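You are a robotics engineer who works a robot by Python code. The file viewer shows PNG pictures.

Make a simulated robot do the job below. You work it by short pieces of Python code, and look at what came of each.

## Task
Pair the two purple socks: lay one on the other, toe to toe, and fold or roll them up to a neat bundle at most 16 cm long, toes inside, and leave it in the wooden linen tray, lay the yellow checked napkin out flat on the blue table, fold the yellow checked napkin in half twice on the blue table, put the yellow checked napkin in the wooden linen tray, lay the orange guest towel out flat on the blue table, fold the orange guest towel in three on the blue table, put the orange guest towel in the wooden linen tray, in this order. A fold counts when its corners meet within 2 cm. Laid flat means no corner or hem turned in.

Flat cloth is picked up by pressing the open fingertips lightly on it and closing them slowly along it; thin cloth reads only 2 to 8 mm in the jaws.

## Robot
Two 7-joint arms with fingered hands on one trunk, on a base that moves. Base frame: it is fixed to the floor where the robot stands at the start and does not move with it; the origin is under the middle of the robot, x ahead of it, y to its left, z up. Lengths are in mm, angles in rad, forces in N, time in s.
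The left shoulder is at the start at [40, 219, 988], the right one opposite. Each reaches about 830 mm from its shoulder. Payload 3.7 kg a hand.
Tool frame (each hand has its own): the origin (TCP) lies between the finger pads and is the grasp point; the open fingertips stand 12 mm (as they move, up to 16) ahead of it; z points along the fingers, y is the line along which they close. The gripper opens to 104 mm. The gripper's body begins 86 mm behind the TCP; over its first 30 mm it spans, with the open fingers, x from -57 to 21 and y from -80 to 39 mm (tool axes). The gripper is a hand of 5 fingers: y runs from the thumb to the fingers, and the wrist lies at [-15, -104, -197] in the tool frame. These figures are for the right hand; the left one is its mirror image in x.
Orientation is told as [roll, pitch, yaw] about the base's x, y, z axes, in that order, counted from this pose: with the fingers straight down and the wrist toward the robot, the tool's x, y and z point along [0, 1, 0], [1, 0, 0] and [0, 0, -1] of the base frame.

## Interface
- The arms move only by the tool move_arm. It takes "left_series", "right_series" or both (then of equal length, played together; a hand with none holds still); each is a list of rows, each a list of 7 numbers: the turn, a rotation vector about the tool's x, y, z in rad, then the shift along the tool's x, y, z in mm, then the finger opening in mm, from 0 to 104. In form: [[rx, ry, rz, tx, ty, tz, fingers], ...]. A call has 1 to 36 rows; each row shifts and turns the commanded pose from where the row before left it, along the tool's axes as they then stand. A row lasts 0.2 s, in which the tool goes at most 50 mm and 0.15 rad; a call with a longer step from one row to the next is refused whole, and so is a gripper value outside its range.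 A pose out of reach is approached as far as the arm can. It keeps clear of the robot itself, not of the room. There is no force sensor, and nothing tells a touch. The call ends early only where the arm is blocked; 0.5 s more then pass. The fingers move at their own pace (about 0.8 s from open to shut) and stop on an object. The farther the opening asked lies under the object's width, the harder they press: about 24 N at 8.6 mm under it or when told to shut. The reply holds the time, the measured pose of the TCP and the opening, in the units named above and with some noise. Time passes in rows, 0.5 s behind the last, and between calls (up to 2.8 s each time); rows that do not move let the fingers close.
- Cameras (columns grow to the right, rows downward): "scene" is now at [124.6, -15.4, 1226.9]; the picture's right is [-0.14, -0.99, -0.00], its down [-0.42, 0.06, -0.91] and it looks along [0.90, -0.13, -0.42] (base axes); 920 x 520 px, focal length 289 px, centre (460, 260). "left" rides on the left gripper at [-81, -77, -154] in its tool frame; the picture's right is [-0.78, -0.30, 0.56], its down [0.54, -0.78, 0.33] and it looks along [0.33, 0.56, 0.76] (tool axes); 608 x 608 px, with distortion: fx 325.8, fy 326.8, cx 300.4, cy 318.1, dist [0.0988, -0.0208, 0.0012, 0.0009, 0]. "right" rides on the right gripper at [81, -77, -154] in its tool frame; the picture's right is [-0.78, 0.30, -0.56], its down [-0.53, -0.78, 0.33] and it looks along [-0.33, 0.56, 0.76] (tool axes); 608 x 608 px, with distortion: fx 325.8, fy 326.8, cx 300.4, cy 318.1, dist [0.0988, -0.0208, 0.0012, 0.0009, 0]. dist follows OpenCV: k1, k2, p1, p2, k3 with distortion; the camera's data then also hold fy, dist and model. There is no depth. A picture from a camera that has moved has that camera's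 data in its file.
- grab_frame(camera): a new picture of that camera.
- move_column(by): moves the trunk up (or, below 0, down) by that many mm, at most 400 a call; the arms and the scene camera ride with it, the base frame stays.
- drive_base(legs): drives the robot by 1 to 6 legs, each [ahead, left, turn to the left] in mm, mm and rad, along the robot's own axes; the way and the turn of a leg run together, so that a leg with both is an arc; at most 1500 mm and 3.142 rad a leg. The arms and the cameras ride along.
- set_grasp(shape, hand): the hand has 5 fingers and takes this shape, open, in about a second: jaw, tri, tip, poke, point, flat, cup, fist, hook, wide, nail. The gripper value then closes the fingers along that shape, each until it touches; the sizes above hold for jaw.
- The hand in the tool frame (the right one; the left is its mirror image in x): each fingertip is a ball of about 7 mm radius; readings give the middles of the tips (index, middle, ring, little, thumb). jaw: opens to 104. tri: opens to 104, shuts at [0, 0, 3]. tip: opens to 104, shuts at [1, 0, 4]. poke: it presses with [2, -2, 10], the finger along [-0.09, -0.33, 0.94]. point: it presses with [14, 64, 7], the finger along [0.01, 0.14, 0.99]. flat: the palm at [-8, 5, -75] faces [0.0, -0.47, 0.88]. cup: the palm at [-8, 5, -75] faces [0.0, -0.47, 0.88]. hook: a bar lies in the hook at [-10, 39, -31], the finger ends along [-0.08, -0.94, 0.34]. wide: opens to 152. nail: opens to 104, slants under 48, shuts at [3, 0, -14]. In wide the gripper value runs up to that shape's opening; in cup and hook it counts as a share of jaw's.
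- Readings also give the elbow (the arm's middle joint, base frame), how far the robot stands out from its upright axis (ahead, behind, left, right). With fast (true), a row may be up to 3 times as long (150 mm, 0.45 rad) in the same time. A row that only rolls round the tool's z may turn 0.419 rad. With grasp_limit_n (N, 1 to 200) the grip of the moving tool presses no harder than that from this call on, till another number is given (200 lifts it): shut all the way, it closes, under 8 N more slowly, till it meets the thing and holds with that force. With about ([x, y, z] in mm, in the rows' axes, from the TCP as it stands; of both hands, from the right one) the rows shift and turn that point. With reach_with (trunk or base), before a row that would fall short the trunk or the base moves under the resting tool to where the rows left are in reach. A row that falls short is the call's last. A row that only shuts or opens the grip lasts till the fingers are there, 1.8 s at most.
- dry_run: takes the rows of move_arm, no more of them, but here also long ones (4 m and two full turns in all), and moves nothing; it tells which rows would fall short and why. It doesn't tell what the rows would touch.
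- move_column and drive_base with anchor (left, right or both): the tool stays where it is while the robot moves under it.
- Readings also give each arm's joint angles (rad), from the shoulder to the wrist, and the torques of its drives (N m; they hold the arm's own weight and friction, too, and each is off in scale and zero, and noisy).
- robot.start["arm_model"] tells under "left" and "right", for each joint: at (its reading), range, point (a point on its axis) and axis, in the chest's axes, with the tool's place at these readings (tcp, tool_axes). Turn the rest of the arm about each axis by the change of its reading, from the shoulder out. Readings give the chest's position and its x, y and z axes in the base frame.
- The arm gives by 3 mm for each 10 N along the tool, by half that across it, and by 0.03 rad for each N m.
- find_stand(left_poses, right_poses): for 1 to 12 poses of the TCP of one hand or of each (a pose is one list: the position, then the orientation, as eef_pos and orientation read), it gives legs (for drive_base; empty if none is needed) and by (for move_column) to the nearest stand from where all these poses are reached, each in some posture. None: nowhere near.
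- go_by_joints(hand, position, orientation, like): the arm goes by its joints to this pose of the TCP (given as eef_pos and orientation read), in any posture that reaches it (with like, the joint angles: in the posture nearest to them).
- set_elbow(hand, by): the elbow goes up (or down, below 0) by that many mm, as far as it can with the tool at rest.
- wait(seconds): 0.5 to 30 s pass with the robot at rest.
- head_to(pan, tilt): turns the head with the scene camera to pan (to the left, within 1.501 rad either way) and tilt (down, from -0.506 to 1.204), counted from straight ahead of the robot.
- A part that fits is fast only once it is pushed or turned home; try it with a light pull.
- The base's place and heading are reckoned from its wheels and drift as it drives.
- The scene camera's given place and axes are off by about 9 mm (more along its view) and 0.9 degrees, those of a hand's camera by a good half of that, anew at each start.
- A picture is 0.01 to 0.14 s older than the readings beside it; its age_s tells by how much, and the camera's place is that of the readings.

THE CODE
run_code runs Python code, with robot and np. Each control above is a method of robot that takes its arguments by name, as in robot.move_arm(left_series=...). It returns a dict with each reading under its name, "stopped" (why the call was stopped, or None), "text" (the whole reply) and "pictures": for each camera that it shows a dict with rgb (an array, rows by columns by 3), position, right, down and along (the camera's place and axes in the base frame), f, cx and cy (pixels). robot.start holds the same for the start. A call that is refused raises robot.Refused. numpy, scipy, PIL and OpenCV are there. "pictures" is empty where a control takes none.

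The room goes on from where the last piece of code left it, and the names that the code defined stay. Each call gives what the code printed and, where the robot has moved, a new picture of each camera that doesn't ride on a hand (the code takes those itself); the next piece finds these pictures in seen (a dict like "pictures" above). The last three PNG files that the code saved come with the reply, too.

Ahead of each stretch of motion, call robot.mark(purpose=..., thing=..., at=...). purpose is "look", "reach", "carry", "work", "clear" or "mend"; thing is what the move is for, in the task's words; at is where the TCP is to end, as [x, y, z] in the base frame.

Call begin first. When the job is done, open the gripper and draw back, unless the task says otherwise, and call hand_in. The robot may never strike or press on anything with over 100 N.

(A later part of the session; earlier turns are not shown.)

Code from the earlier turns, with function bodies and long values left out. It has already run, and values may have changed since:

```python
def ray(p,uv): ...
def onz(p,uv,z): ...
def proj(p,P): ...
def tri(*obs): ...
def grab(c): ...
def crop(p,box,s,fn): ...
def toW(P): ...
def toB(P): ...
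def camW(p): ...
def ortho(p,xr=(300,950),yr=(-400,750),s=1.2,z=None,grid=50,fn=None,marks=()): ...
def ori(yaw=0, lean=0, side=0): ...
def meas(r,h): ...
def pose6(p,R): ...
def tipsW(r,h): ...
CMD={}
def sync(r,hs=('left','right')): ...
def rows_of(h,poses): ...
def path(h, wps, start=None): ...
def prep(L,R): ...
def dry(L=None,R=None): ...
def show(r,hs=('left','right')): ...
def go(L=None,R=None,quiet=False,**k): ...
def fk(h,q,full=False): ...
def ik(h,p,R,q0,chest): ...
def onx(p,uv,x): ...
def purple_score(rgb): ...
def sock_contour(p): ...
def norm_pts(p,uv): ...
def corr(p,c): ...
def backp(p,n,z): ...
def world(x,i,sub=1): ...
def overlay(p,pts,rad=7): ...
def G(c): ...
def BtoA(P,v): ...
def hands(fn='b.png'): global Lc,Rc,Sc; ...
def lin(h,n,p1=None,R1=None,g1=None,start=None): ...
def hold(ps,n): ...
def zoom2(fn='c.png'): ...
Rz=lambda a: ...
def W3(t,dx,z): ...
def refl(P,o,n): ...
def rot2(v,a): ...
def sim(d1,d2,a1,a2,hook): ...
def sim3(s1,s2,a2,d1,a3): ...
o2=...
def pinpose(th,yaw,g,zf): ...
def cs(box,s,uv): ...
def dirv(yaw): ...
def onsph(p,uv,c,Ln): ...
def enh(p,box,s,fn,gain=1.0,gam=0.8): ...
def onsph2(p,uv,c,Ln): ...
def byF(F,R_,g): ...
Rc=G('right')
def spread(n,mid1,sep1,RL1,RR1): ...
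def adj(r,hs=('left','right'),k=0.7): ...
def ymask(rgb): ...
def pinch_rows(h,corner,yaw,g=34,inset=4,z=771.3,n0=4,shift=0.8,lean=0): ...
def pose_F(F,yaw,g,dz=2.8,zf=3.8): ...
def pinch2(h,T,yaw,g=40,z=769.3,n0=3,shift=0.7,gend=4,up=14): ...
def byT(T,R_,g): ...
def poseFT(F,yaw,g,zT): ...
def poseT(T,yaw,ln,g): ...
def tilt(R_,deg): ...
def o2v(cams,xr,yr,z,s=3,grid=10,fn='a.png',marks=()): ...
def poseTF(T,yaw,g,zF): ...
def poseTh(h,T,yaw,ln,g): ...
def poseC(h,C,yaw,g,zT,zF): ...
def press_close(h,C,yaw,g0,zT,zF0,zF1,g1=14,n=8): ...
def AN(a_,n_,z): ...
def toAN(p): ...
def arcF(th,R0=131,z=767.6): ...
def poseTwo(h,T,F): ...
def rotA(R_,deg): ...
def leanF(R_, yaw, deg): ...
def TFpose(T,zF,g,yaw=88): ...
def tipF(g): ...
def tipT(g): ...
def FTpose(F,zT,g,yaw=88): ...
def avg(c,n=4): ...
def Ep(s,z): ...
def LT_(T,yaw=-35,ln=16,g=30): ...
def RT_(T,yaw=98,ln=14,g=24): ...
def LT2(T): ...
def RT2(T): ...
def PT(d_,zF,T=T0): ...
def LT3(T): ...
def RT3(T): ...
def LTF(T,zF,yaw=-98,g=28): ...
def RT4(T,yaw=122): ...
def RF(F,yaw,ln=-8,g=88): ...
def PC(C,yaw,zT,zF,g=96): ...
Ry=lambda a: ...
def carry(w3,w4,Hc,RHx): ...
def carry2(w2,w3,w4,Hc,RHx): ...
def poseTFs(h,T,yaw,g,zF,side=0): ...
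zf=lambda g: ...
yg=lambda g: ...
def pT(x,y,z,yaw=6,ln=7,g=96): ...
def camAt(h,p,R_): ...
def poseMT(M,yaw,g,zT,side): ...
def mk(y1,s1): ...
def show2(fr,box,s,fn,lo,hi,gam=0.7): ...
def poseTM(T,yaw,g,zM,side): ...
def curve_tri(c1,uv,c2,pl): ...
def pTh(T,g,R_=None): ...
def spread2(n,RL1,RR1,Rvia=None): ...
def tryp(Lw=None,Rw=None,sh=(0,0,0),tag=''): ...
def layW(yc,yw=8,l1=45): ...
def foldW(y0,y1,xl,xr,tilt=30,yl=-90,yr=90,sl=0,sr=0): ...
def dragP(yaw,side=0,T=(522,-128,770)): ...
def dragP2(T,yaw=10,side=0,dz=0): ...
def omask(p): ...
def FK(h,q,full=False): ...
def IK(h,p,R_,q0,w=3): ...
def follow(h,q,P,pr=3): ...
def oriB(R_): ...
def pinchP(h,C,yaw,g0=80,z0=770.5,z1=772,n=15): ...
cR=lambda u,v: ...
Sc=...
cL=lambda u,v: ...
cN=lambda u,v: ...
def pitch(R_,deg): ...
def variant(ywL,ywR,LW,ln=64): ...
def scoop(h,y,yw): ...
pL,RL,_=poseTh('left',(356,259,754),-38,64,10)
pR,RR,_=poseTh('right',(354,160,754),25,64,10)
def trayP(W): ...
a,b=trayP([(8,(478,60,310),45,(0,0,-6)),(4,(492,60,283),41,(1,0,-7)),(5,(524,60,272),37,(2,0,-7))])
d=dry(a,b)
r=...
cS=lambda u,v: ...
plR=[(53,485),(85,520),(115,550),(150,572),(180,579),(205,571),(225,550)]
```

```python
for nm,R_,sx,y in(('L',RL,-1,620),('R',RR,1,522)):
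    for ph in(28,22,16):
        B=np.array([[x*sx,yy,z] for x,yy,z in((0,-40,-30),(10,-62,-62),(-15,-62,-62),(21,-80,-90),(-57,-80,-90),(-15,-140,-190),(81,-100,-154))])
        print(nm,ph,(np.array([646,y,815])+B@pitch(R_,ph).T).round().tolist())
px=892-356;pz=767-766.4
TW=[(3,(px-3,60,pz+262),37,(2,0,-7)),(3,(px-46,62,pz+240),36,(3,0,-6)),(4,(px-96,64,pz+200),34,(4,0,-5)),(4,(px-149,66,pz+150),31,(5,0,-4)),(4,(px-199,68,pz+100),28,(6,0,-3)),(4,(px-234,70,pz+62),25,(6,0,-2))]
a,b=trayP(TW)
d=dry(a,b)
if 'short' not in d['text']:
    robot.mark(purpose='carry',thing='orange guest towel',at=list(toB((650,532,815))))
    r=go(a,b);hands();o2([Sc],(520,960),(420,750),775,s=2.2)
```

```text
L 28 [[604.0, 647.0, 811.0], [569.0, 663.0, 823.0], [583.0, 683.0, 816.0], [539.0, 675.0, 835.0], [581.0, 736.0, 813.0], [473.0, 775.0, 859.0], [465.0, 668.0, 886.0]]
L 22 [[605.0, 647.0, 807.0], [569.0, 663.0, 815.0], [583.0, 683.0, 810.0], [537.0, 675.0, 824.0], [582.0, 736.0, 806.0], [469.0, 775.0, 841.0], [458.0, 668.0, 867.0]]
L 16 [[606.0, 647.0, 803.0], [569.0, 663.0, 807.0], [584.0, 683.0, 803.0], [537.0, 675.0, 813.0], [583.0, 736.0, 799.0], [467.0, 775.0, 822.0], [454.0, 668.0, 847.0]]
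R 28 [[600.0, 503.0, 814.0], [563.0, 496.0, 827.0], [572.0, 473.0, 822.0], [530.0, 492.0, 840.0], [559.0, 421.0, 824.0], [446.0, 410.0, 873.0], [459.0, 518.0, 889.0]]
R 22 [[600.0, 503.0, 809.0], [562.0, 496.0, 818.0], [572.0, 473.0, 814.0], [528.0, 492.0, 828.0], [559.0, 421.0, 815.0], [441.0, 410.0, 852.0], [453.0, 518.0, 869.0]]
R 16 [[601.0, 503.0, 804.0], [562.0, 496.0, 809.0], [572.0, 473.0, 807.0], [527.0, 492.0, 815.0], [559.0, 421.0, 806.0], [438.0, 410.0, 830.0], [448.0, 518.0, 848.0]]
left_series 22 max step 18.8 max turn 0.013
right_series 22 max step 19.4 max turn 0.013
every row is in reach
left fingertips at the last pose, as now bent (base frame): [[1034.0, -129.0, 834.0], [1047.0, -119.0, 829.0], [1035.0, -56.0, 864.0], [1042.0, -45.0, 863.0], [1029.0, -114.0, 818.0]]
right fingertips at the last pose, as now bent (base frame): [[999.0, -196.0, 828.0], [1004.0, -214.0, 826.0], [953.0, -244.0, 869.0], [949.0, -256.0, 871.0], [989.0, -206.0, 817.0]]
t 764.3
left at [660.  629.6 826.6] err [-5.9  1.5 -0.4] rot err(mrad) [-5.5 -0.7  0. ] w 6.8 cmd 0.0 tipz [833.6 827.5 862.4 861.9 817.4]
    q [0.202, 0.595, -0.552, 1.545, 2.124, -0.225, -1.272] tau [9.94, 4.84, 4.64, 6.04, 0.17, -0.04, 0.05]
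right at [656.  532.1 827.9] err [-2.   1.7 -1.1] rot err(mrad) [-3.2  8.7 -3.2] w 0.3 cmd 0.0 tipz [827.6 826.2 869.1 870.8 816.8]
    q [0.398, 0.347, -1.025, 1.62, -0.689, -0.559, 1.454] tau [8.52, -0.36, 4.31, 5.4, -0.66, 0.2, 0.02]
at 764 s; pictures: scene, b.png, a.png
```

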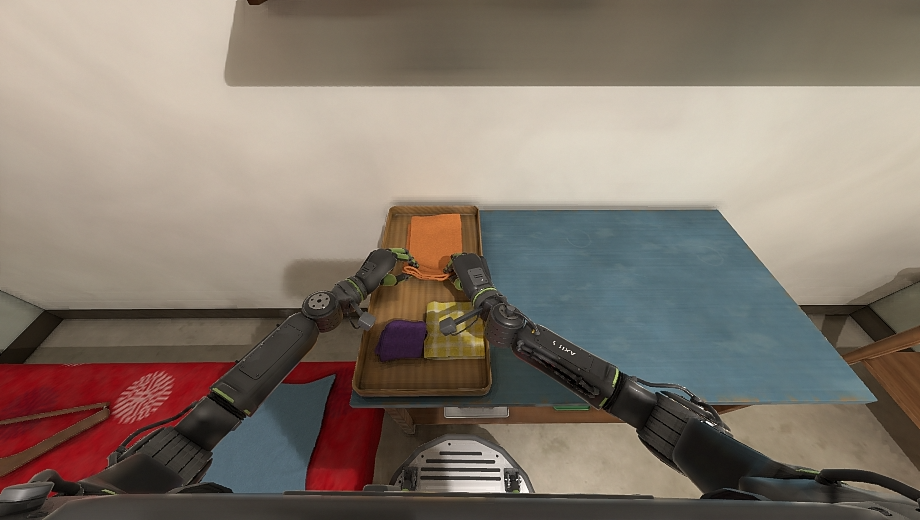

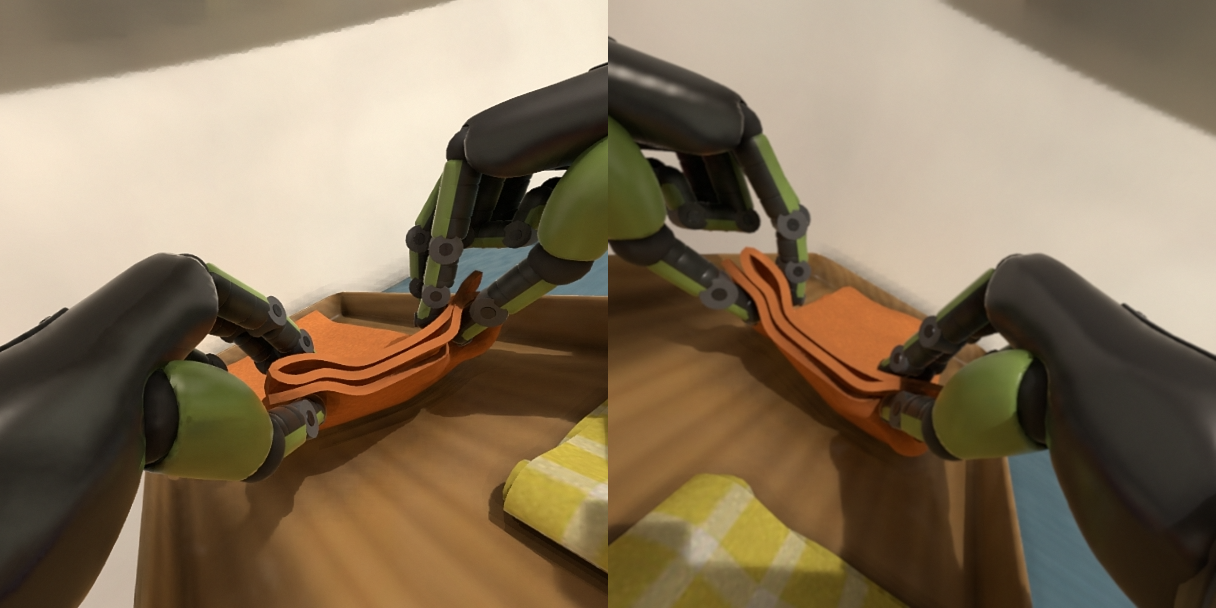

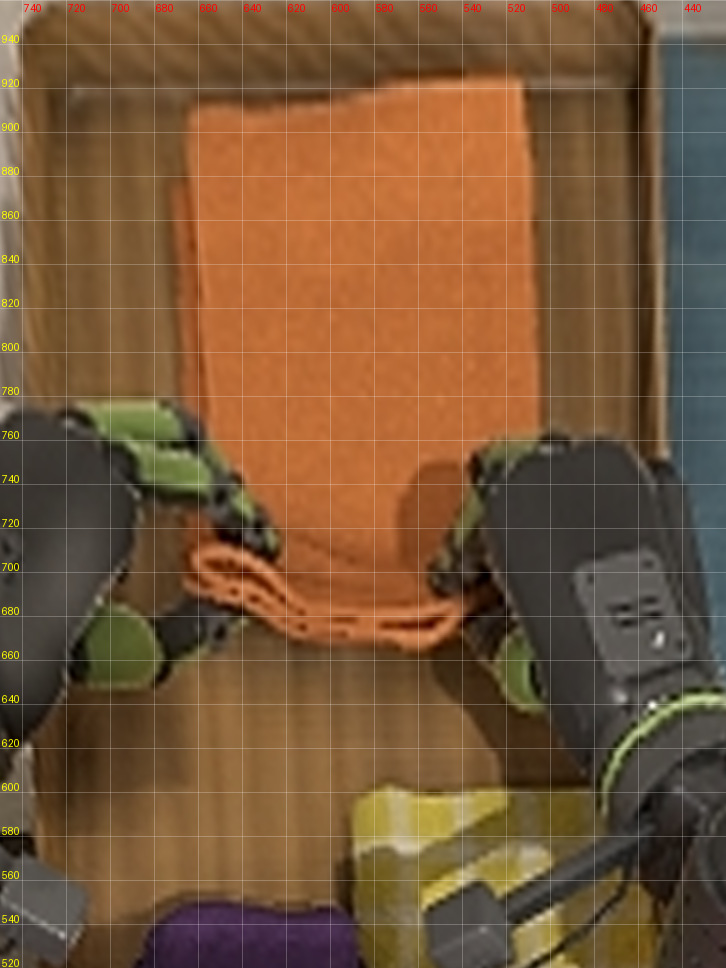

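```python
a,b=trayP([(6,(px-254,72,pz+52),22,(7,1,0))])
d=dry(a,b)
if 'short' not in d['text']:
    r=go(a,b);hands();Sc=avg('scene',4);o2([Sc],(520,960),(420,750),775,s=2.2);enh(Sc,(395,200,485,290),10,'c.png',1.3,0.8)
```

```text
left_series 6 max step 4.3 max turn 0.009
right_series 6 max step 4.7 max turn 0.009
every row is in reach
left fingertips at the last pose, as now bent (base frame): [[1016.0, -120.0, 826.0], [1031.0, -110.0, 822.0], [1016.0, -47.0, 855.0], [1023.0, -35.0, 854.0], [1013.0, -105.0, 810.0]]
right fingertips at the last pose, as now bent (base frame): [[981.0, -188.0, 818.0], [985.0, -205.0, 817.0], [932.0, -235.0, 858.0], [928.0, -247.0, 859.0], [971.0, -198.0, 806.0]]
t 765.8
left at [642.8 632.1 819.2] err [-4.   0.9  0.2] rot err(mrad) [-7.2  1.8 -0.5] w 6.8 cmd 0.0 tipz [826.3 820.8 854.  853.5 810.5]
    q [0.084, 0.52, -0.41, 1.56, 2.133, -0.307, -1.415] tau [7.96, 5.45, 3.99, 6.19, 0.11, -0.01, 0.1]
right at [635.3 533.6 819.2] err [-2.7  1.3  0.2] rot err(mrad) [-3.6  5.2  2.1] w 0.3 cmd 0.0 tipz [818.9 818.  858.7 860.5 807.7]
    q [0.293, 0.325, -0.976, 1.625, -0.89, -0.513, 1.525] tau [6.95, -1.15, 4.37, 5.31, -0.7, 0.18, 0.04]
at 766 s; pictures: scene, b.png, a.png, c.png
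```

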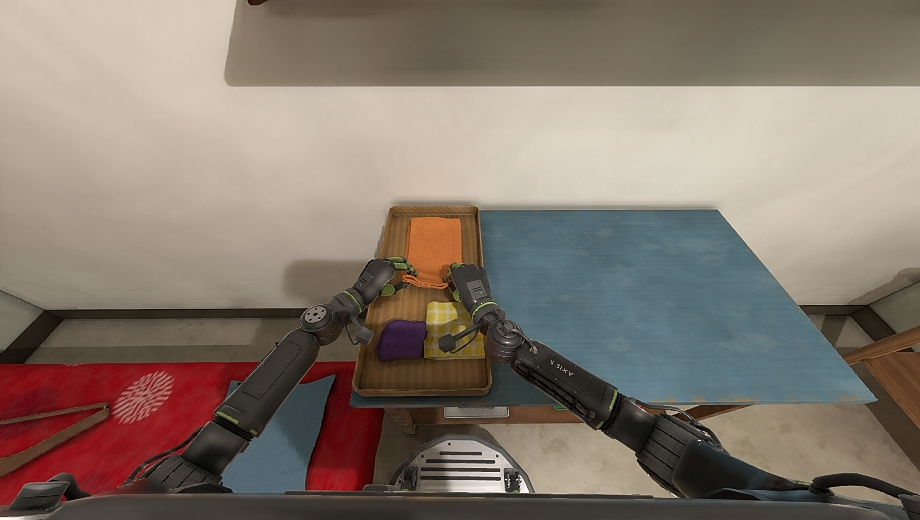

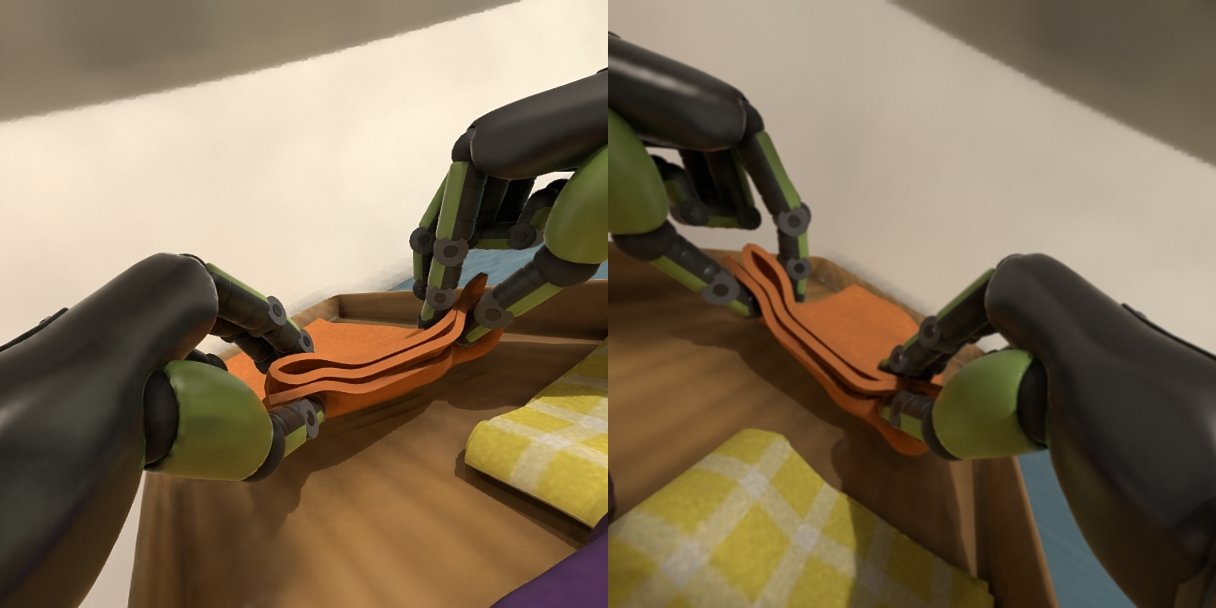

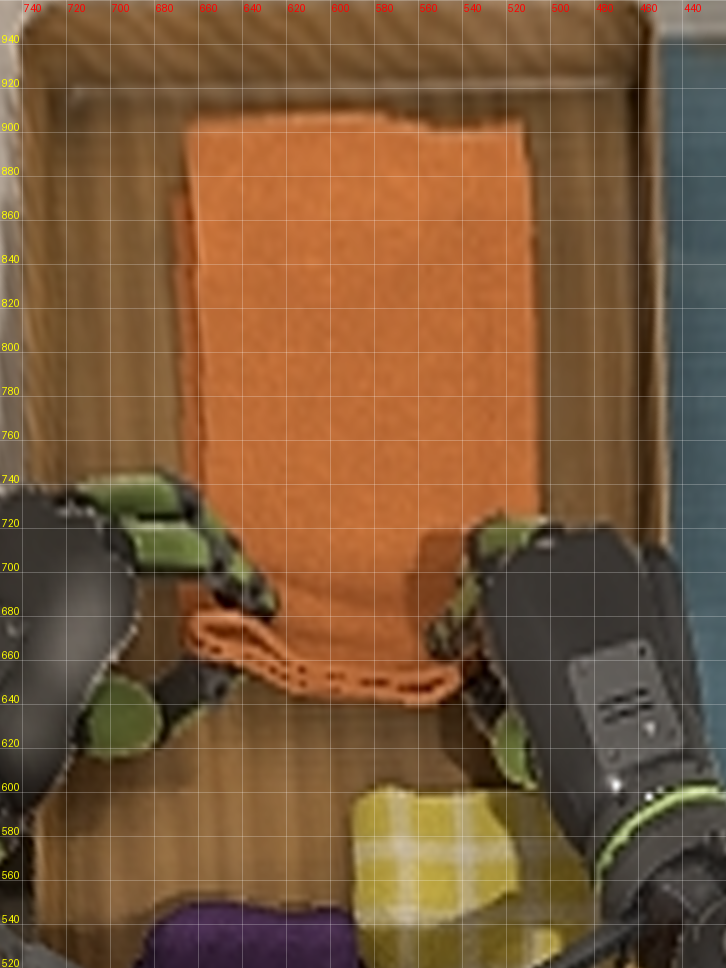

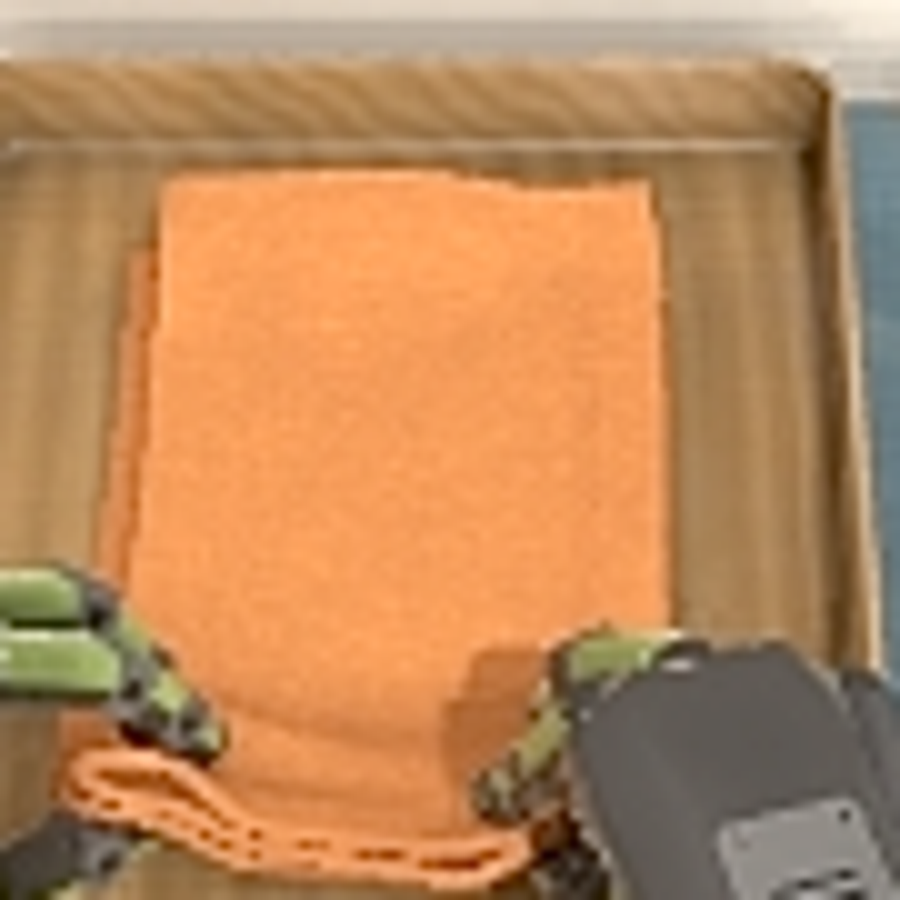

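```python
def poseT2(h,T,R_,g):
    t=tipT(g)*([-1,1,1] if h=='left' else [1,1,1]);return np.array(T,float)-R_@t,R_,g
TL=tipsW(r,'left')[4]+[3,0,0];TR=tipsW(r,'right')[4]+[2,0,0];print(TL,TR)
S=[(3,(-3,0,-3),26,30),(4,(-25,3,-10),36,34),(3,(-48,8,-8),42,36),(2,(-52,16,18),46,40)]
a=path('left',[(n,)+poseT2('left',TL+np.array(dd),pitch(RL,ph),g) for n,dd,ph,g in S]+[(6,(650,715,905),ori(-35,14),60)])
b=path('right',[(n,)+poseT2('right',TR+np.array(dd)*[1,-1,1],pitch(RR,ph),g) for n,dd,ph,g in S]+[(6,(650,455,905),ori(25,14),60)])
d=dry(a,b)
if 'short' not in d['text']:
    robot.mark(purpose='clear',thing='orange guest towel',at=list(toB((650,455,905))))
    r=go(a,b);hands();Sc=avg('scene',4);o2([Sc],(440,960),(420,750),775,s=2.2);enh(Sc,(395,200,485,320),9,'c.png',1.3,0.8)
```

```text
[640.  632.4 810.5] [630.3 533.5 807.7]
left_series 18 max step 21.4 max turn 0.086
right_series 18 max step 21.8 max turn 0.060
every row is in reach
left fingertips at the last pose, as now bent (base frame): [[1046.0, -43.0, 903.0], [1061.0, -32.0, 903.0], [1056.0, 2.0, 968.0], [1064.0, 12.0, 972.0], [1041.0, -22.0, 899.0]]
right fingertips at the last pose, as now bent (base frame): [[966.0, -265.0, 901.0], [971.0, -282.0, 901.0], [947.0, -304.0, 966.0], [946.0, -315.0, 972.0], [952.0, -277.0, 897.0]]
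t 770.6
left at [644.7 716.6 903.5] err [-5.3  1.6 -1.5] rot err(mrad) [-13.8  -4.5  -4.4] w 59.5 cmd 60.0 tipz [908.8 908.3 955.2 961.7 891.3]
    q [1.951, 0.895, -2.583, 1.861, 2.806, 0.164, -1.044] tau [12.47, -1.53, 6.08, -0.28, -0.32, 0.35, -0.01]
right at [647.  454.7 903.5] err [-3.  -0.3 -1.5] rot err(mrad) [ 2.1  2.4 -0.6] w 58.5 cmd 60.0 tipz [908.6 908.3 956.3 961.6 890.9]
    q [0.908, 0.611, -1.21, 1.92, 0.405, -1.059, 0.883] tau [10.58, 1.42, 7.52, 3.12, -0.69, 0.66, -0.01]
at 771 s; pictures: scene, b.png, a.png, c.png
```

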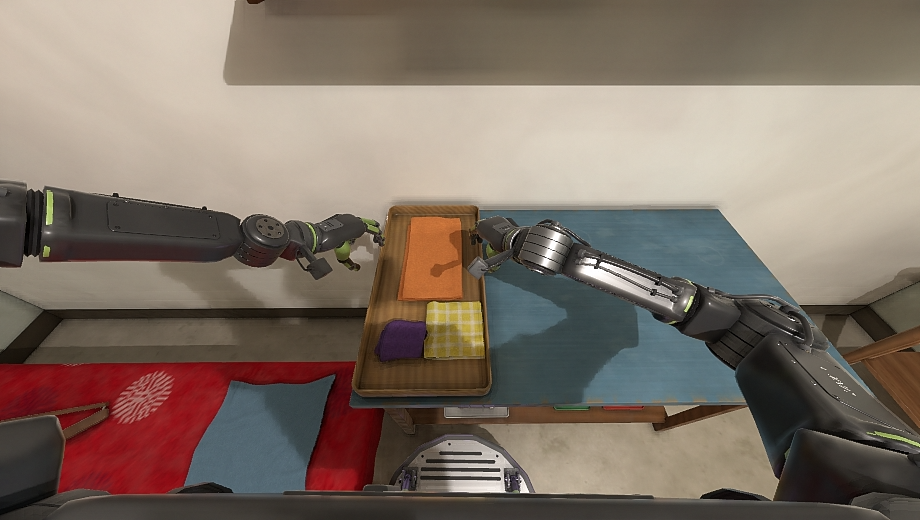

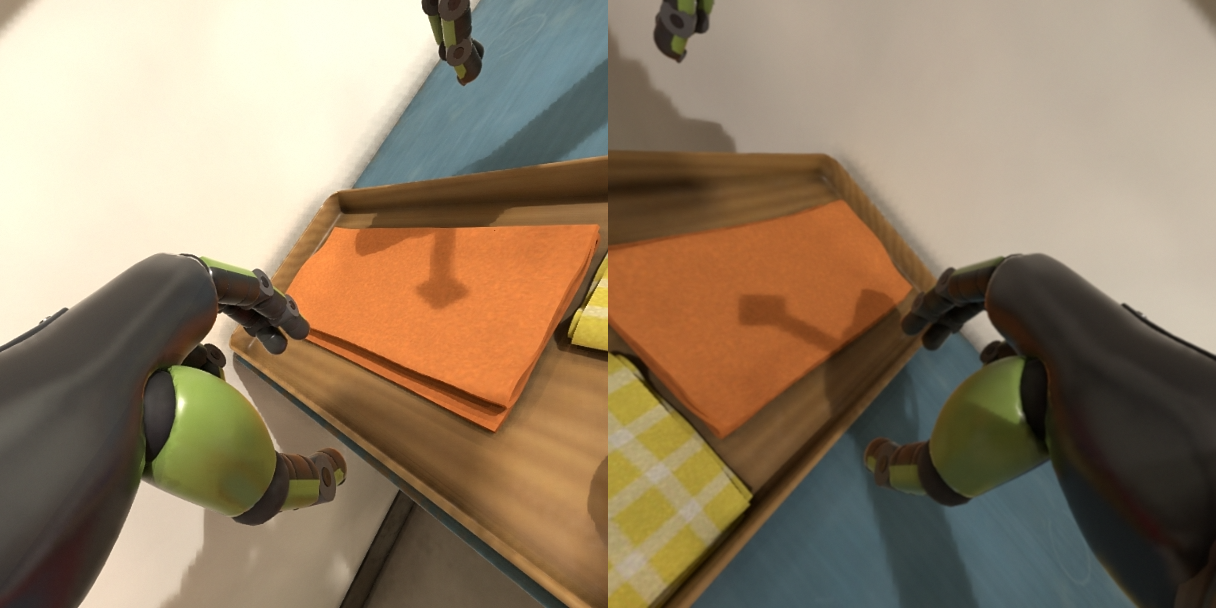

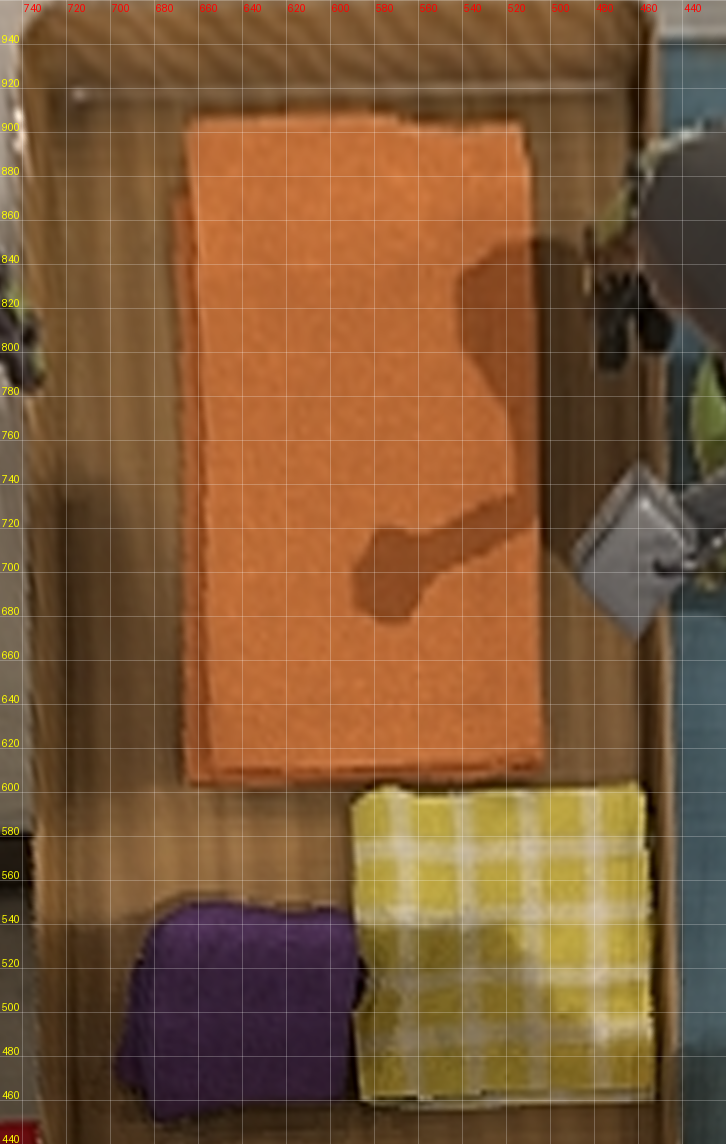

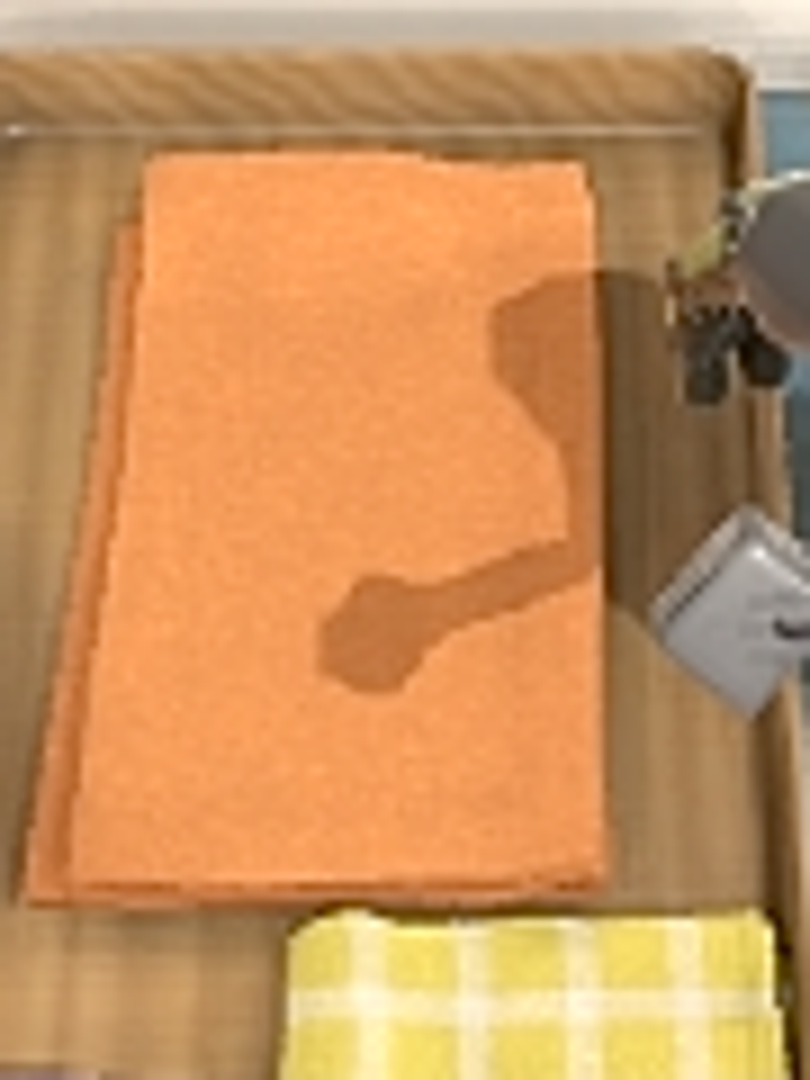

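```python
Lc=avg('left',3);Rc=avg('right',3)
enh(Rc,(180,180,330,330),6,'d.png',1.8,0.85);enh(Lc,(270,210,608,450),4,'e.png',1.0,1.0);enh(Rc,(0,330,200,460),6,'f.png',1.9,0.85)
cS=lambda u,v:cs((395,200,485,320),9,(u,v))
print('ridge far',tri((Sc,cS(148,158)),(Rc,(232,199.5))))
print('top FR',tri((Sc,cS(584,163)),(Rc,(303,290)),(Lc,(334,227))))
print('bottom FL',[onz(Sc,cS(120,226),z) for z in(767,771,775)])
print('bottom NL',tri((Sc,cS(26,900)),(Lc,(495,430))))
print('ridge near',tri((Sc,cS(70,882)),(Lc,(506,408))))
```

```text
ridge far (array([873.5, 657.9, 799.7]), [1.6, 1.6])
top FR (array([885.7, 511.4, 788.1]), [1.4, 2.1, 0.8])
bottom FL [array([876. , 671.1, 767. ]), array([872. , 670.1, 771. ]), array([867.9, 669.1, 775. ])]
bottom NL (array([605.3, 664.5, 770.3]), [0.8, 0.8])
ridge near (array([602.2, 650.1, 783.9]), [1.8, 1.8])
at 771 s; pictures: d.png, e.png, f.png
```

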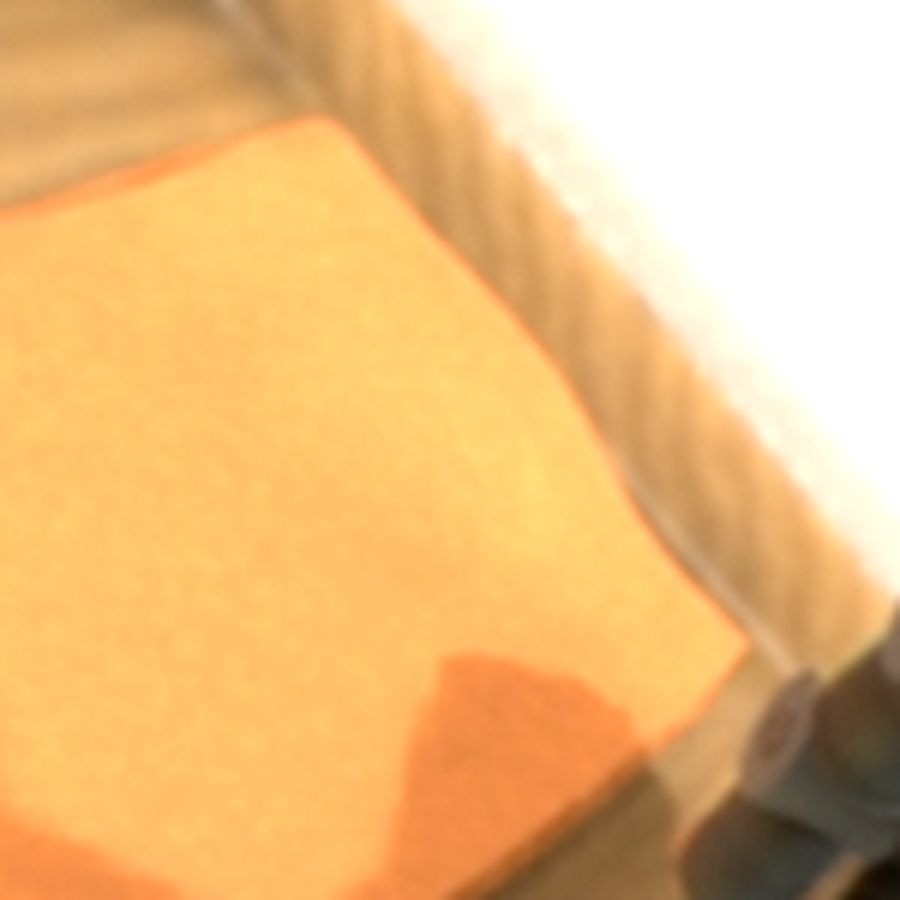

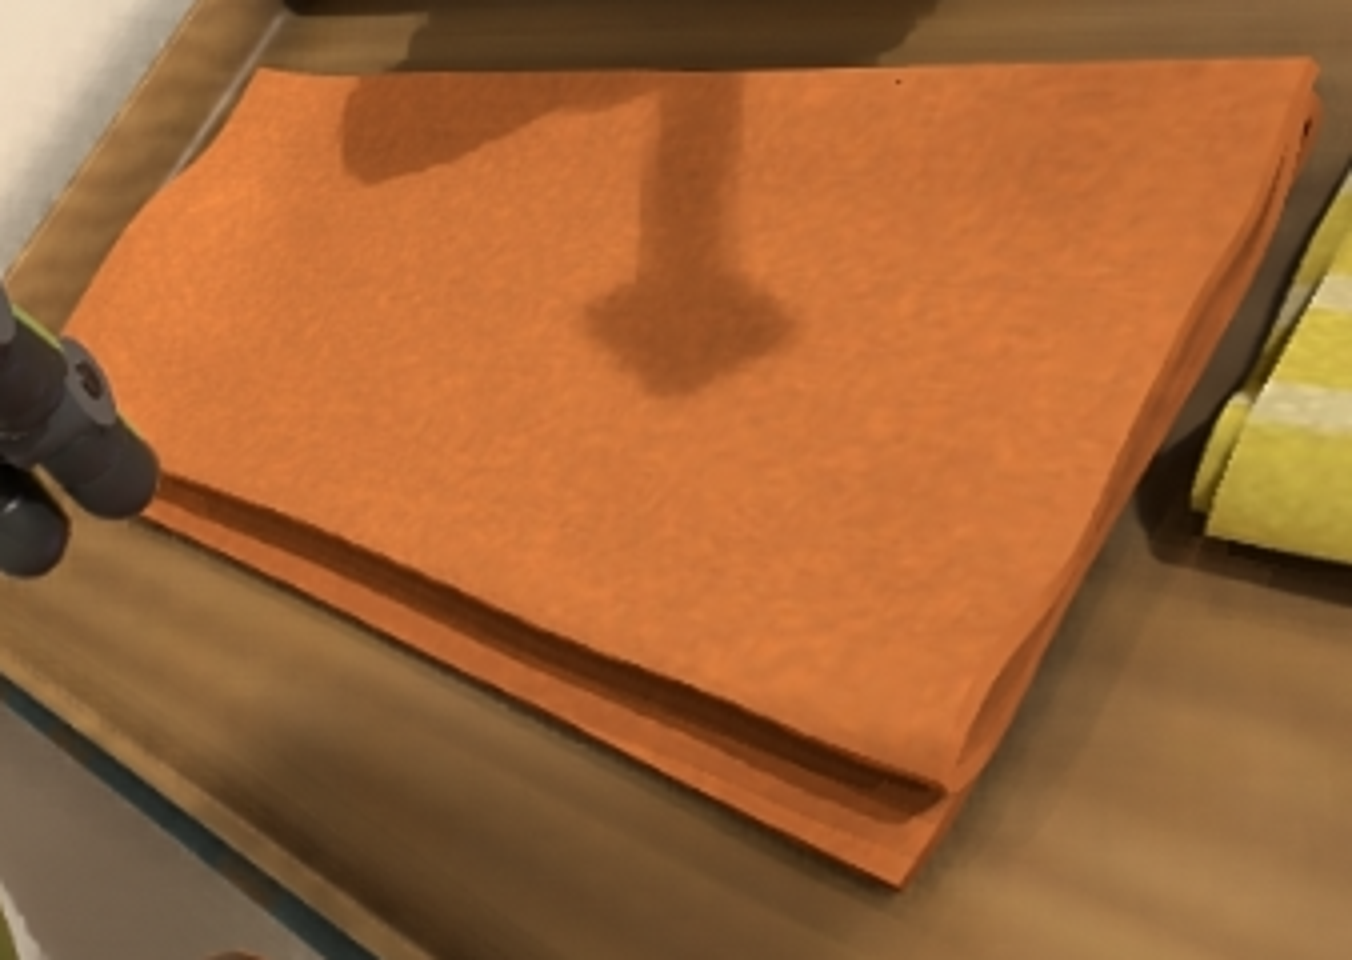

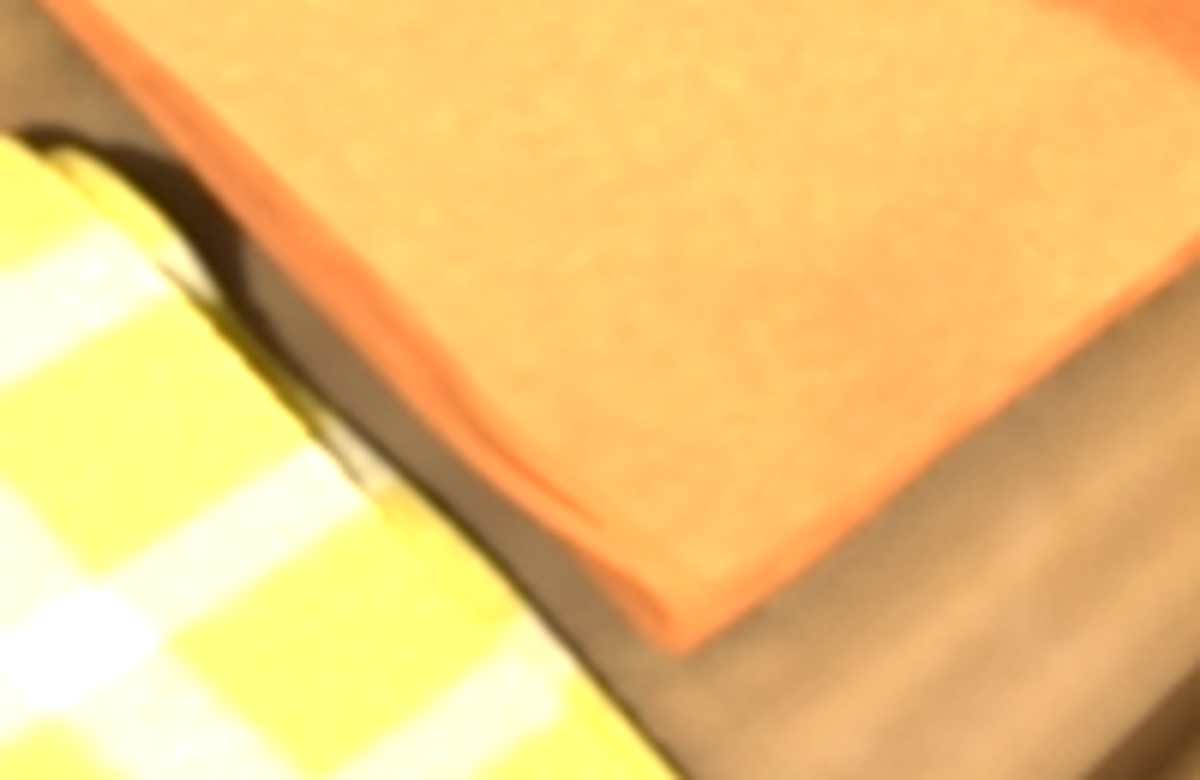

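```python
for p,yw,ln in(((790,745,835),-42,45),((780,760,830),-45,50),((800,750,830),-35,50),((770,770,825),-50,52),((810,760,825),-38,56)):
    R_=ori(yw,ln);c=camAt('left',np.array(p,float),R_)
    w=np.array(p)+R_@[15,-104,-197]
    print(p,yw,ln,'cam',(np.array(p)+R_@[-81,-77,-154]).round(),'uv',np.round(proj(c,np.array([872,668,778.]))),'wrist d',np.linalg.norm(w-[172,719,1203]).round(),np.linalg.norm(w-[172,719,1080]).round())
    kw,_=prep(path('left',[(8,p,R_,50)]),None);print('   ',robot.dry_run(**kw)['text'].split('\n')[0][:160])
```

```text
(790, 745, 835) -42 45 cam [614. 794. 889.] uv [[-10000. -10000.]] wrist d 587.0 534.0
    every row is in reach
(780, 760, 830) -45 50 cam [604. 821. 870.] uv [[-10000. -10000.]] wrist d 604.0 547.0
    every row is in reach
(800, 750, 830) -35 50 cam [616. 780. 870.] uv [[-10000. -10000.]] wrist d 587.0 529.0
    every row is in reach
(770, 770, 825) -50 52 cam [599. 847. 859.] uv [[-10000. -10000.]] wrist d 622.0 564.0
    left hand would fall short: row 8 (row 8: the arm is stretched; short by 5.0 mm and 0.035 rad; the last pose is in reach with the trunk moved by -150.0 mm; with
(810, 760, 825) -38 56 cam [626. 801. 847.] uv [[-10000. -10000.]] wrist d 620.0 559.0
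    left hand would fall short: row 8 (row 8: the arm is stretched; short by 5.0 mm and 0.035 rad; the last pose is in reach with the trunk moved by -100.0 mm; with
at 771 s; pictures: scene
```

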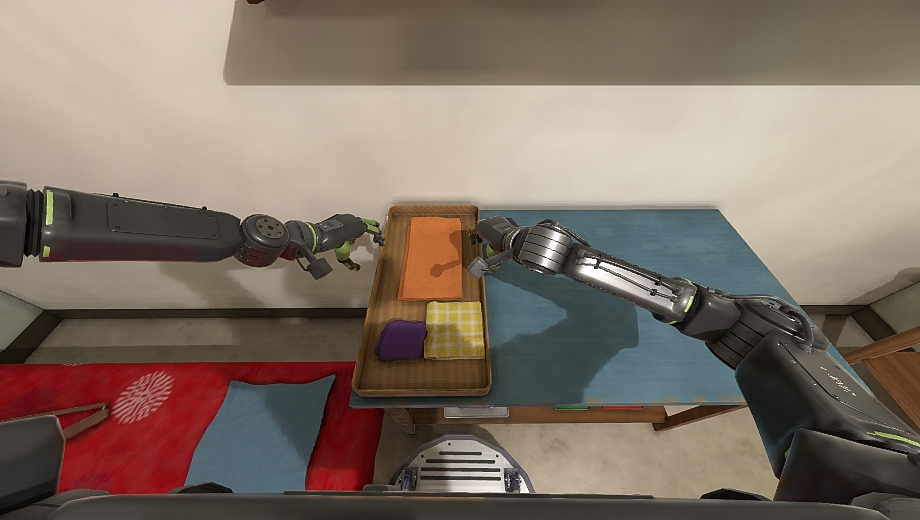

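```python
def uvAt(h,p,R_,X):
    sg=-1 if h=='left' else 1
    d=R_.T@(np.array(X,float)-np.array(p,float))-np.array([81*sg,-77,-154])
    A=np.array([[-0.78,0.30*sg,-0.56*sg],[-0.535*sg,-0.78,0.33],[-0.33*sg,0.56,0.76]]);v=A@d
    return np.round([300+326*v[0]/v[2],318+326*v[1]/v[2]]),round(np.linalg.norm(d))
print(uvAt('left',*CMD['left'][:2],(605,664,770)))
for p,yw,ln in(((790,745,835),-42,45),((810,740,835),-36,45),((820,745,835),-30,45),((830,740,840),-30,40),((840,735,845),-25,38)):
    R_=ori(yw,ln);w=np.array(p)+R_@[15,-104,-197]
    print(p,yw,ln,'cam',(np.array(p)+R_@[-81,-77,-154]).round(),uvAt('left',p,R_,(872,668,778)),np.linalg.norm(w-[172,719,1203]).round())
```

```text
(array([486., 415.]), 286)
(790, 745, 835) -42 45 cam [614. 794. 889.] (array([362., 364.]), 308) 587.0
(810, 740, 835) -36 45 cam [630. 770. 889.] (array([382., 363.]), 285) 585.0
(820, 745, 835) -30 45 cam [638. 757. 889.] (array([403., 356.]), 274) 578.0
(830, 740, 840) -30 40 cam [653. 749. 908.] (array([403., 358.]), 268) 578.0
(840, 735, 845) -25 38 cam [665. 727. 919.] (array([415., 365.]), 257) 570.0
at 771 s; pictures: none, as the robot has not moved
```

```python
robot.mark(purpose='look',thing='orange guest towel (far corners in the tray)',at=list(toB((805,742,840))))
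a=path('left',[(8,(805,742,840),ori(-38,45),50)]);b=path('right',[(8,(810,440,845),ori(36,42),50)])
d=dry(a,b)
if 'short' not in d['text']:
    r=go(a,b);hands();Lc=avg('left',3);Rc=avg('right',3);Sc=avg('scene',3)
    enh(Lc,(330,290,490,430),6,'c.png',1.1,0.9);enh(Rc,(130,290,290,430),6,'d.png',1.5,0.85)
```

```text
left_series 8 max step 26.9 max turn 0.068
right_series 8 max step 27.1 max turn 0.066
every row is in reach
left fingertips at the last pose, as now bent (base frame): [[1211.0, -84.0, 864.0], [1226.0, -74.0, 863.0], [1200.0, -4.0, 874.0], [1206.0, 6.0, 878.0], [1189.0, -34.0, 811.0]]
right fingertips at the last pose, as now bent (base frame): [[1136.0, -325.0, 866.0], [1142.0, -342.0, 866.0], [1076.0, -379.0, 881.0], [1075.0, -392.0, 885.0], [1085.0, -350.0, 816.0]]
t 773.4
left at [801.  744.3 840.6] err [-4.   2.3  0.6] rot err(mrad) [-10.3  -2.9   1.8] w 49.7 cmd 50.0 tipz [860.  860.2 874.3 877.9 814.7]
    q [0.693, 0.506, -0.585, 0.745, 2.463, -0.696, -1.845] tau [14.35, 4.75, 3.92, 5.11, 0.64, -0.34, 0.08]
right at [807.1 440.6 843.6] err [-2.9  0.6 -1.4] rot err(mrad) [0.1 6.3 1. ] w 49.8 cmd 50.0 tipz [861.8 861.1 880.9 884.4 820.3]
    q [0.836, 0.407, -1.148, 1.016, 0.227, 0.108, 0.712] tau [13.19, 1.17, 6.18, 3.63, 0.02, 0.7, -0.01]
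at 773 s; pictures: scene, b.png, c.png, d.png
```

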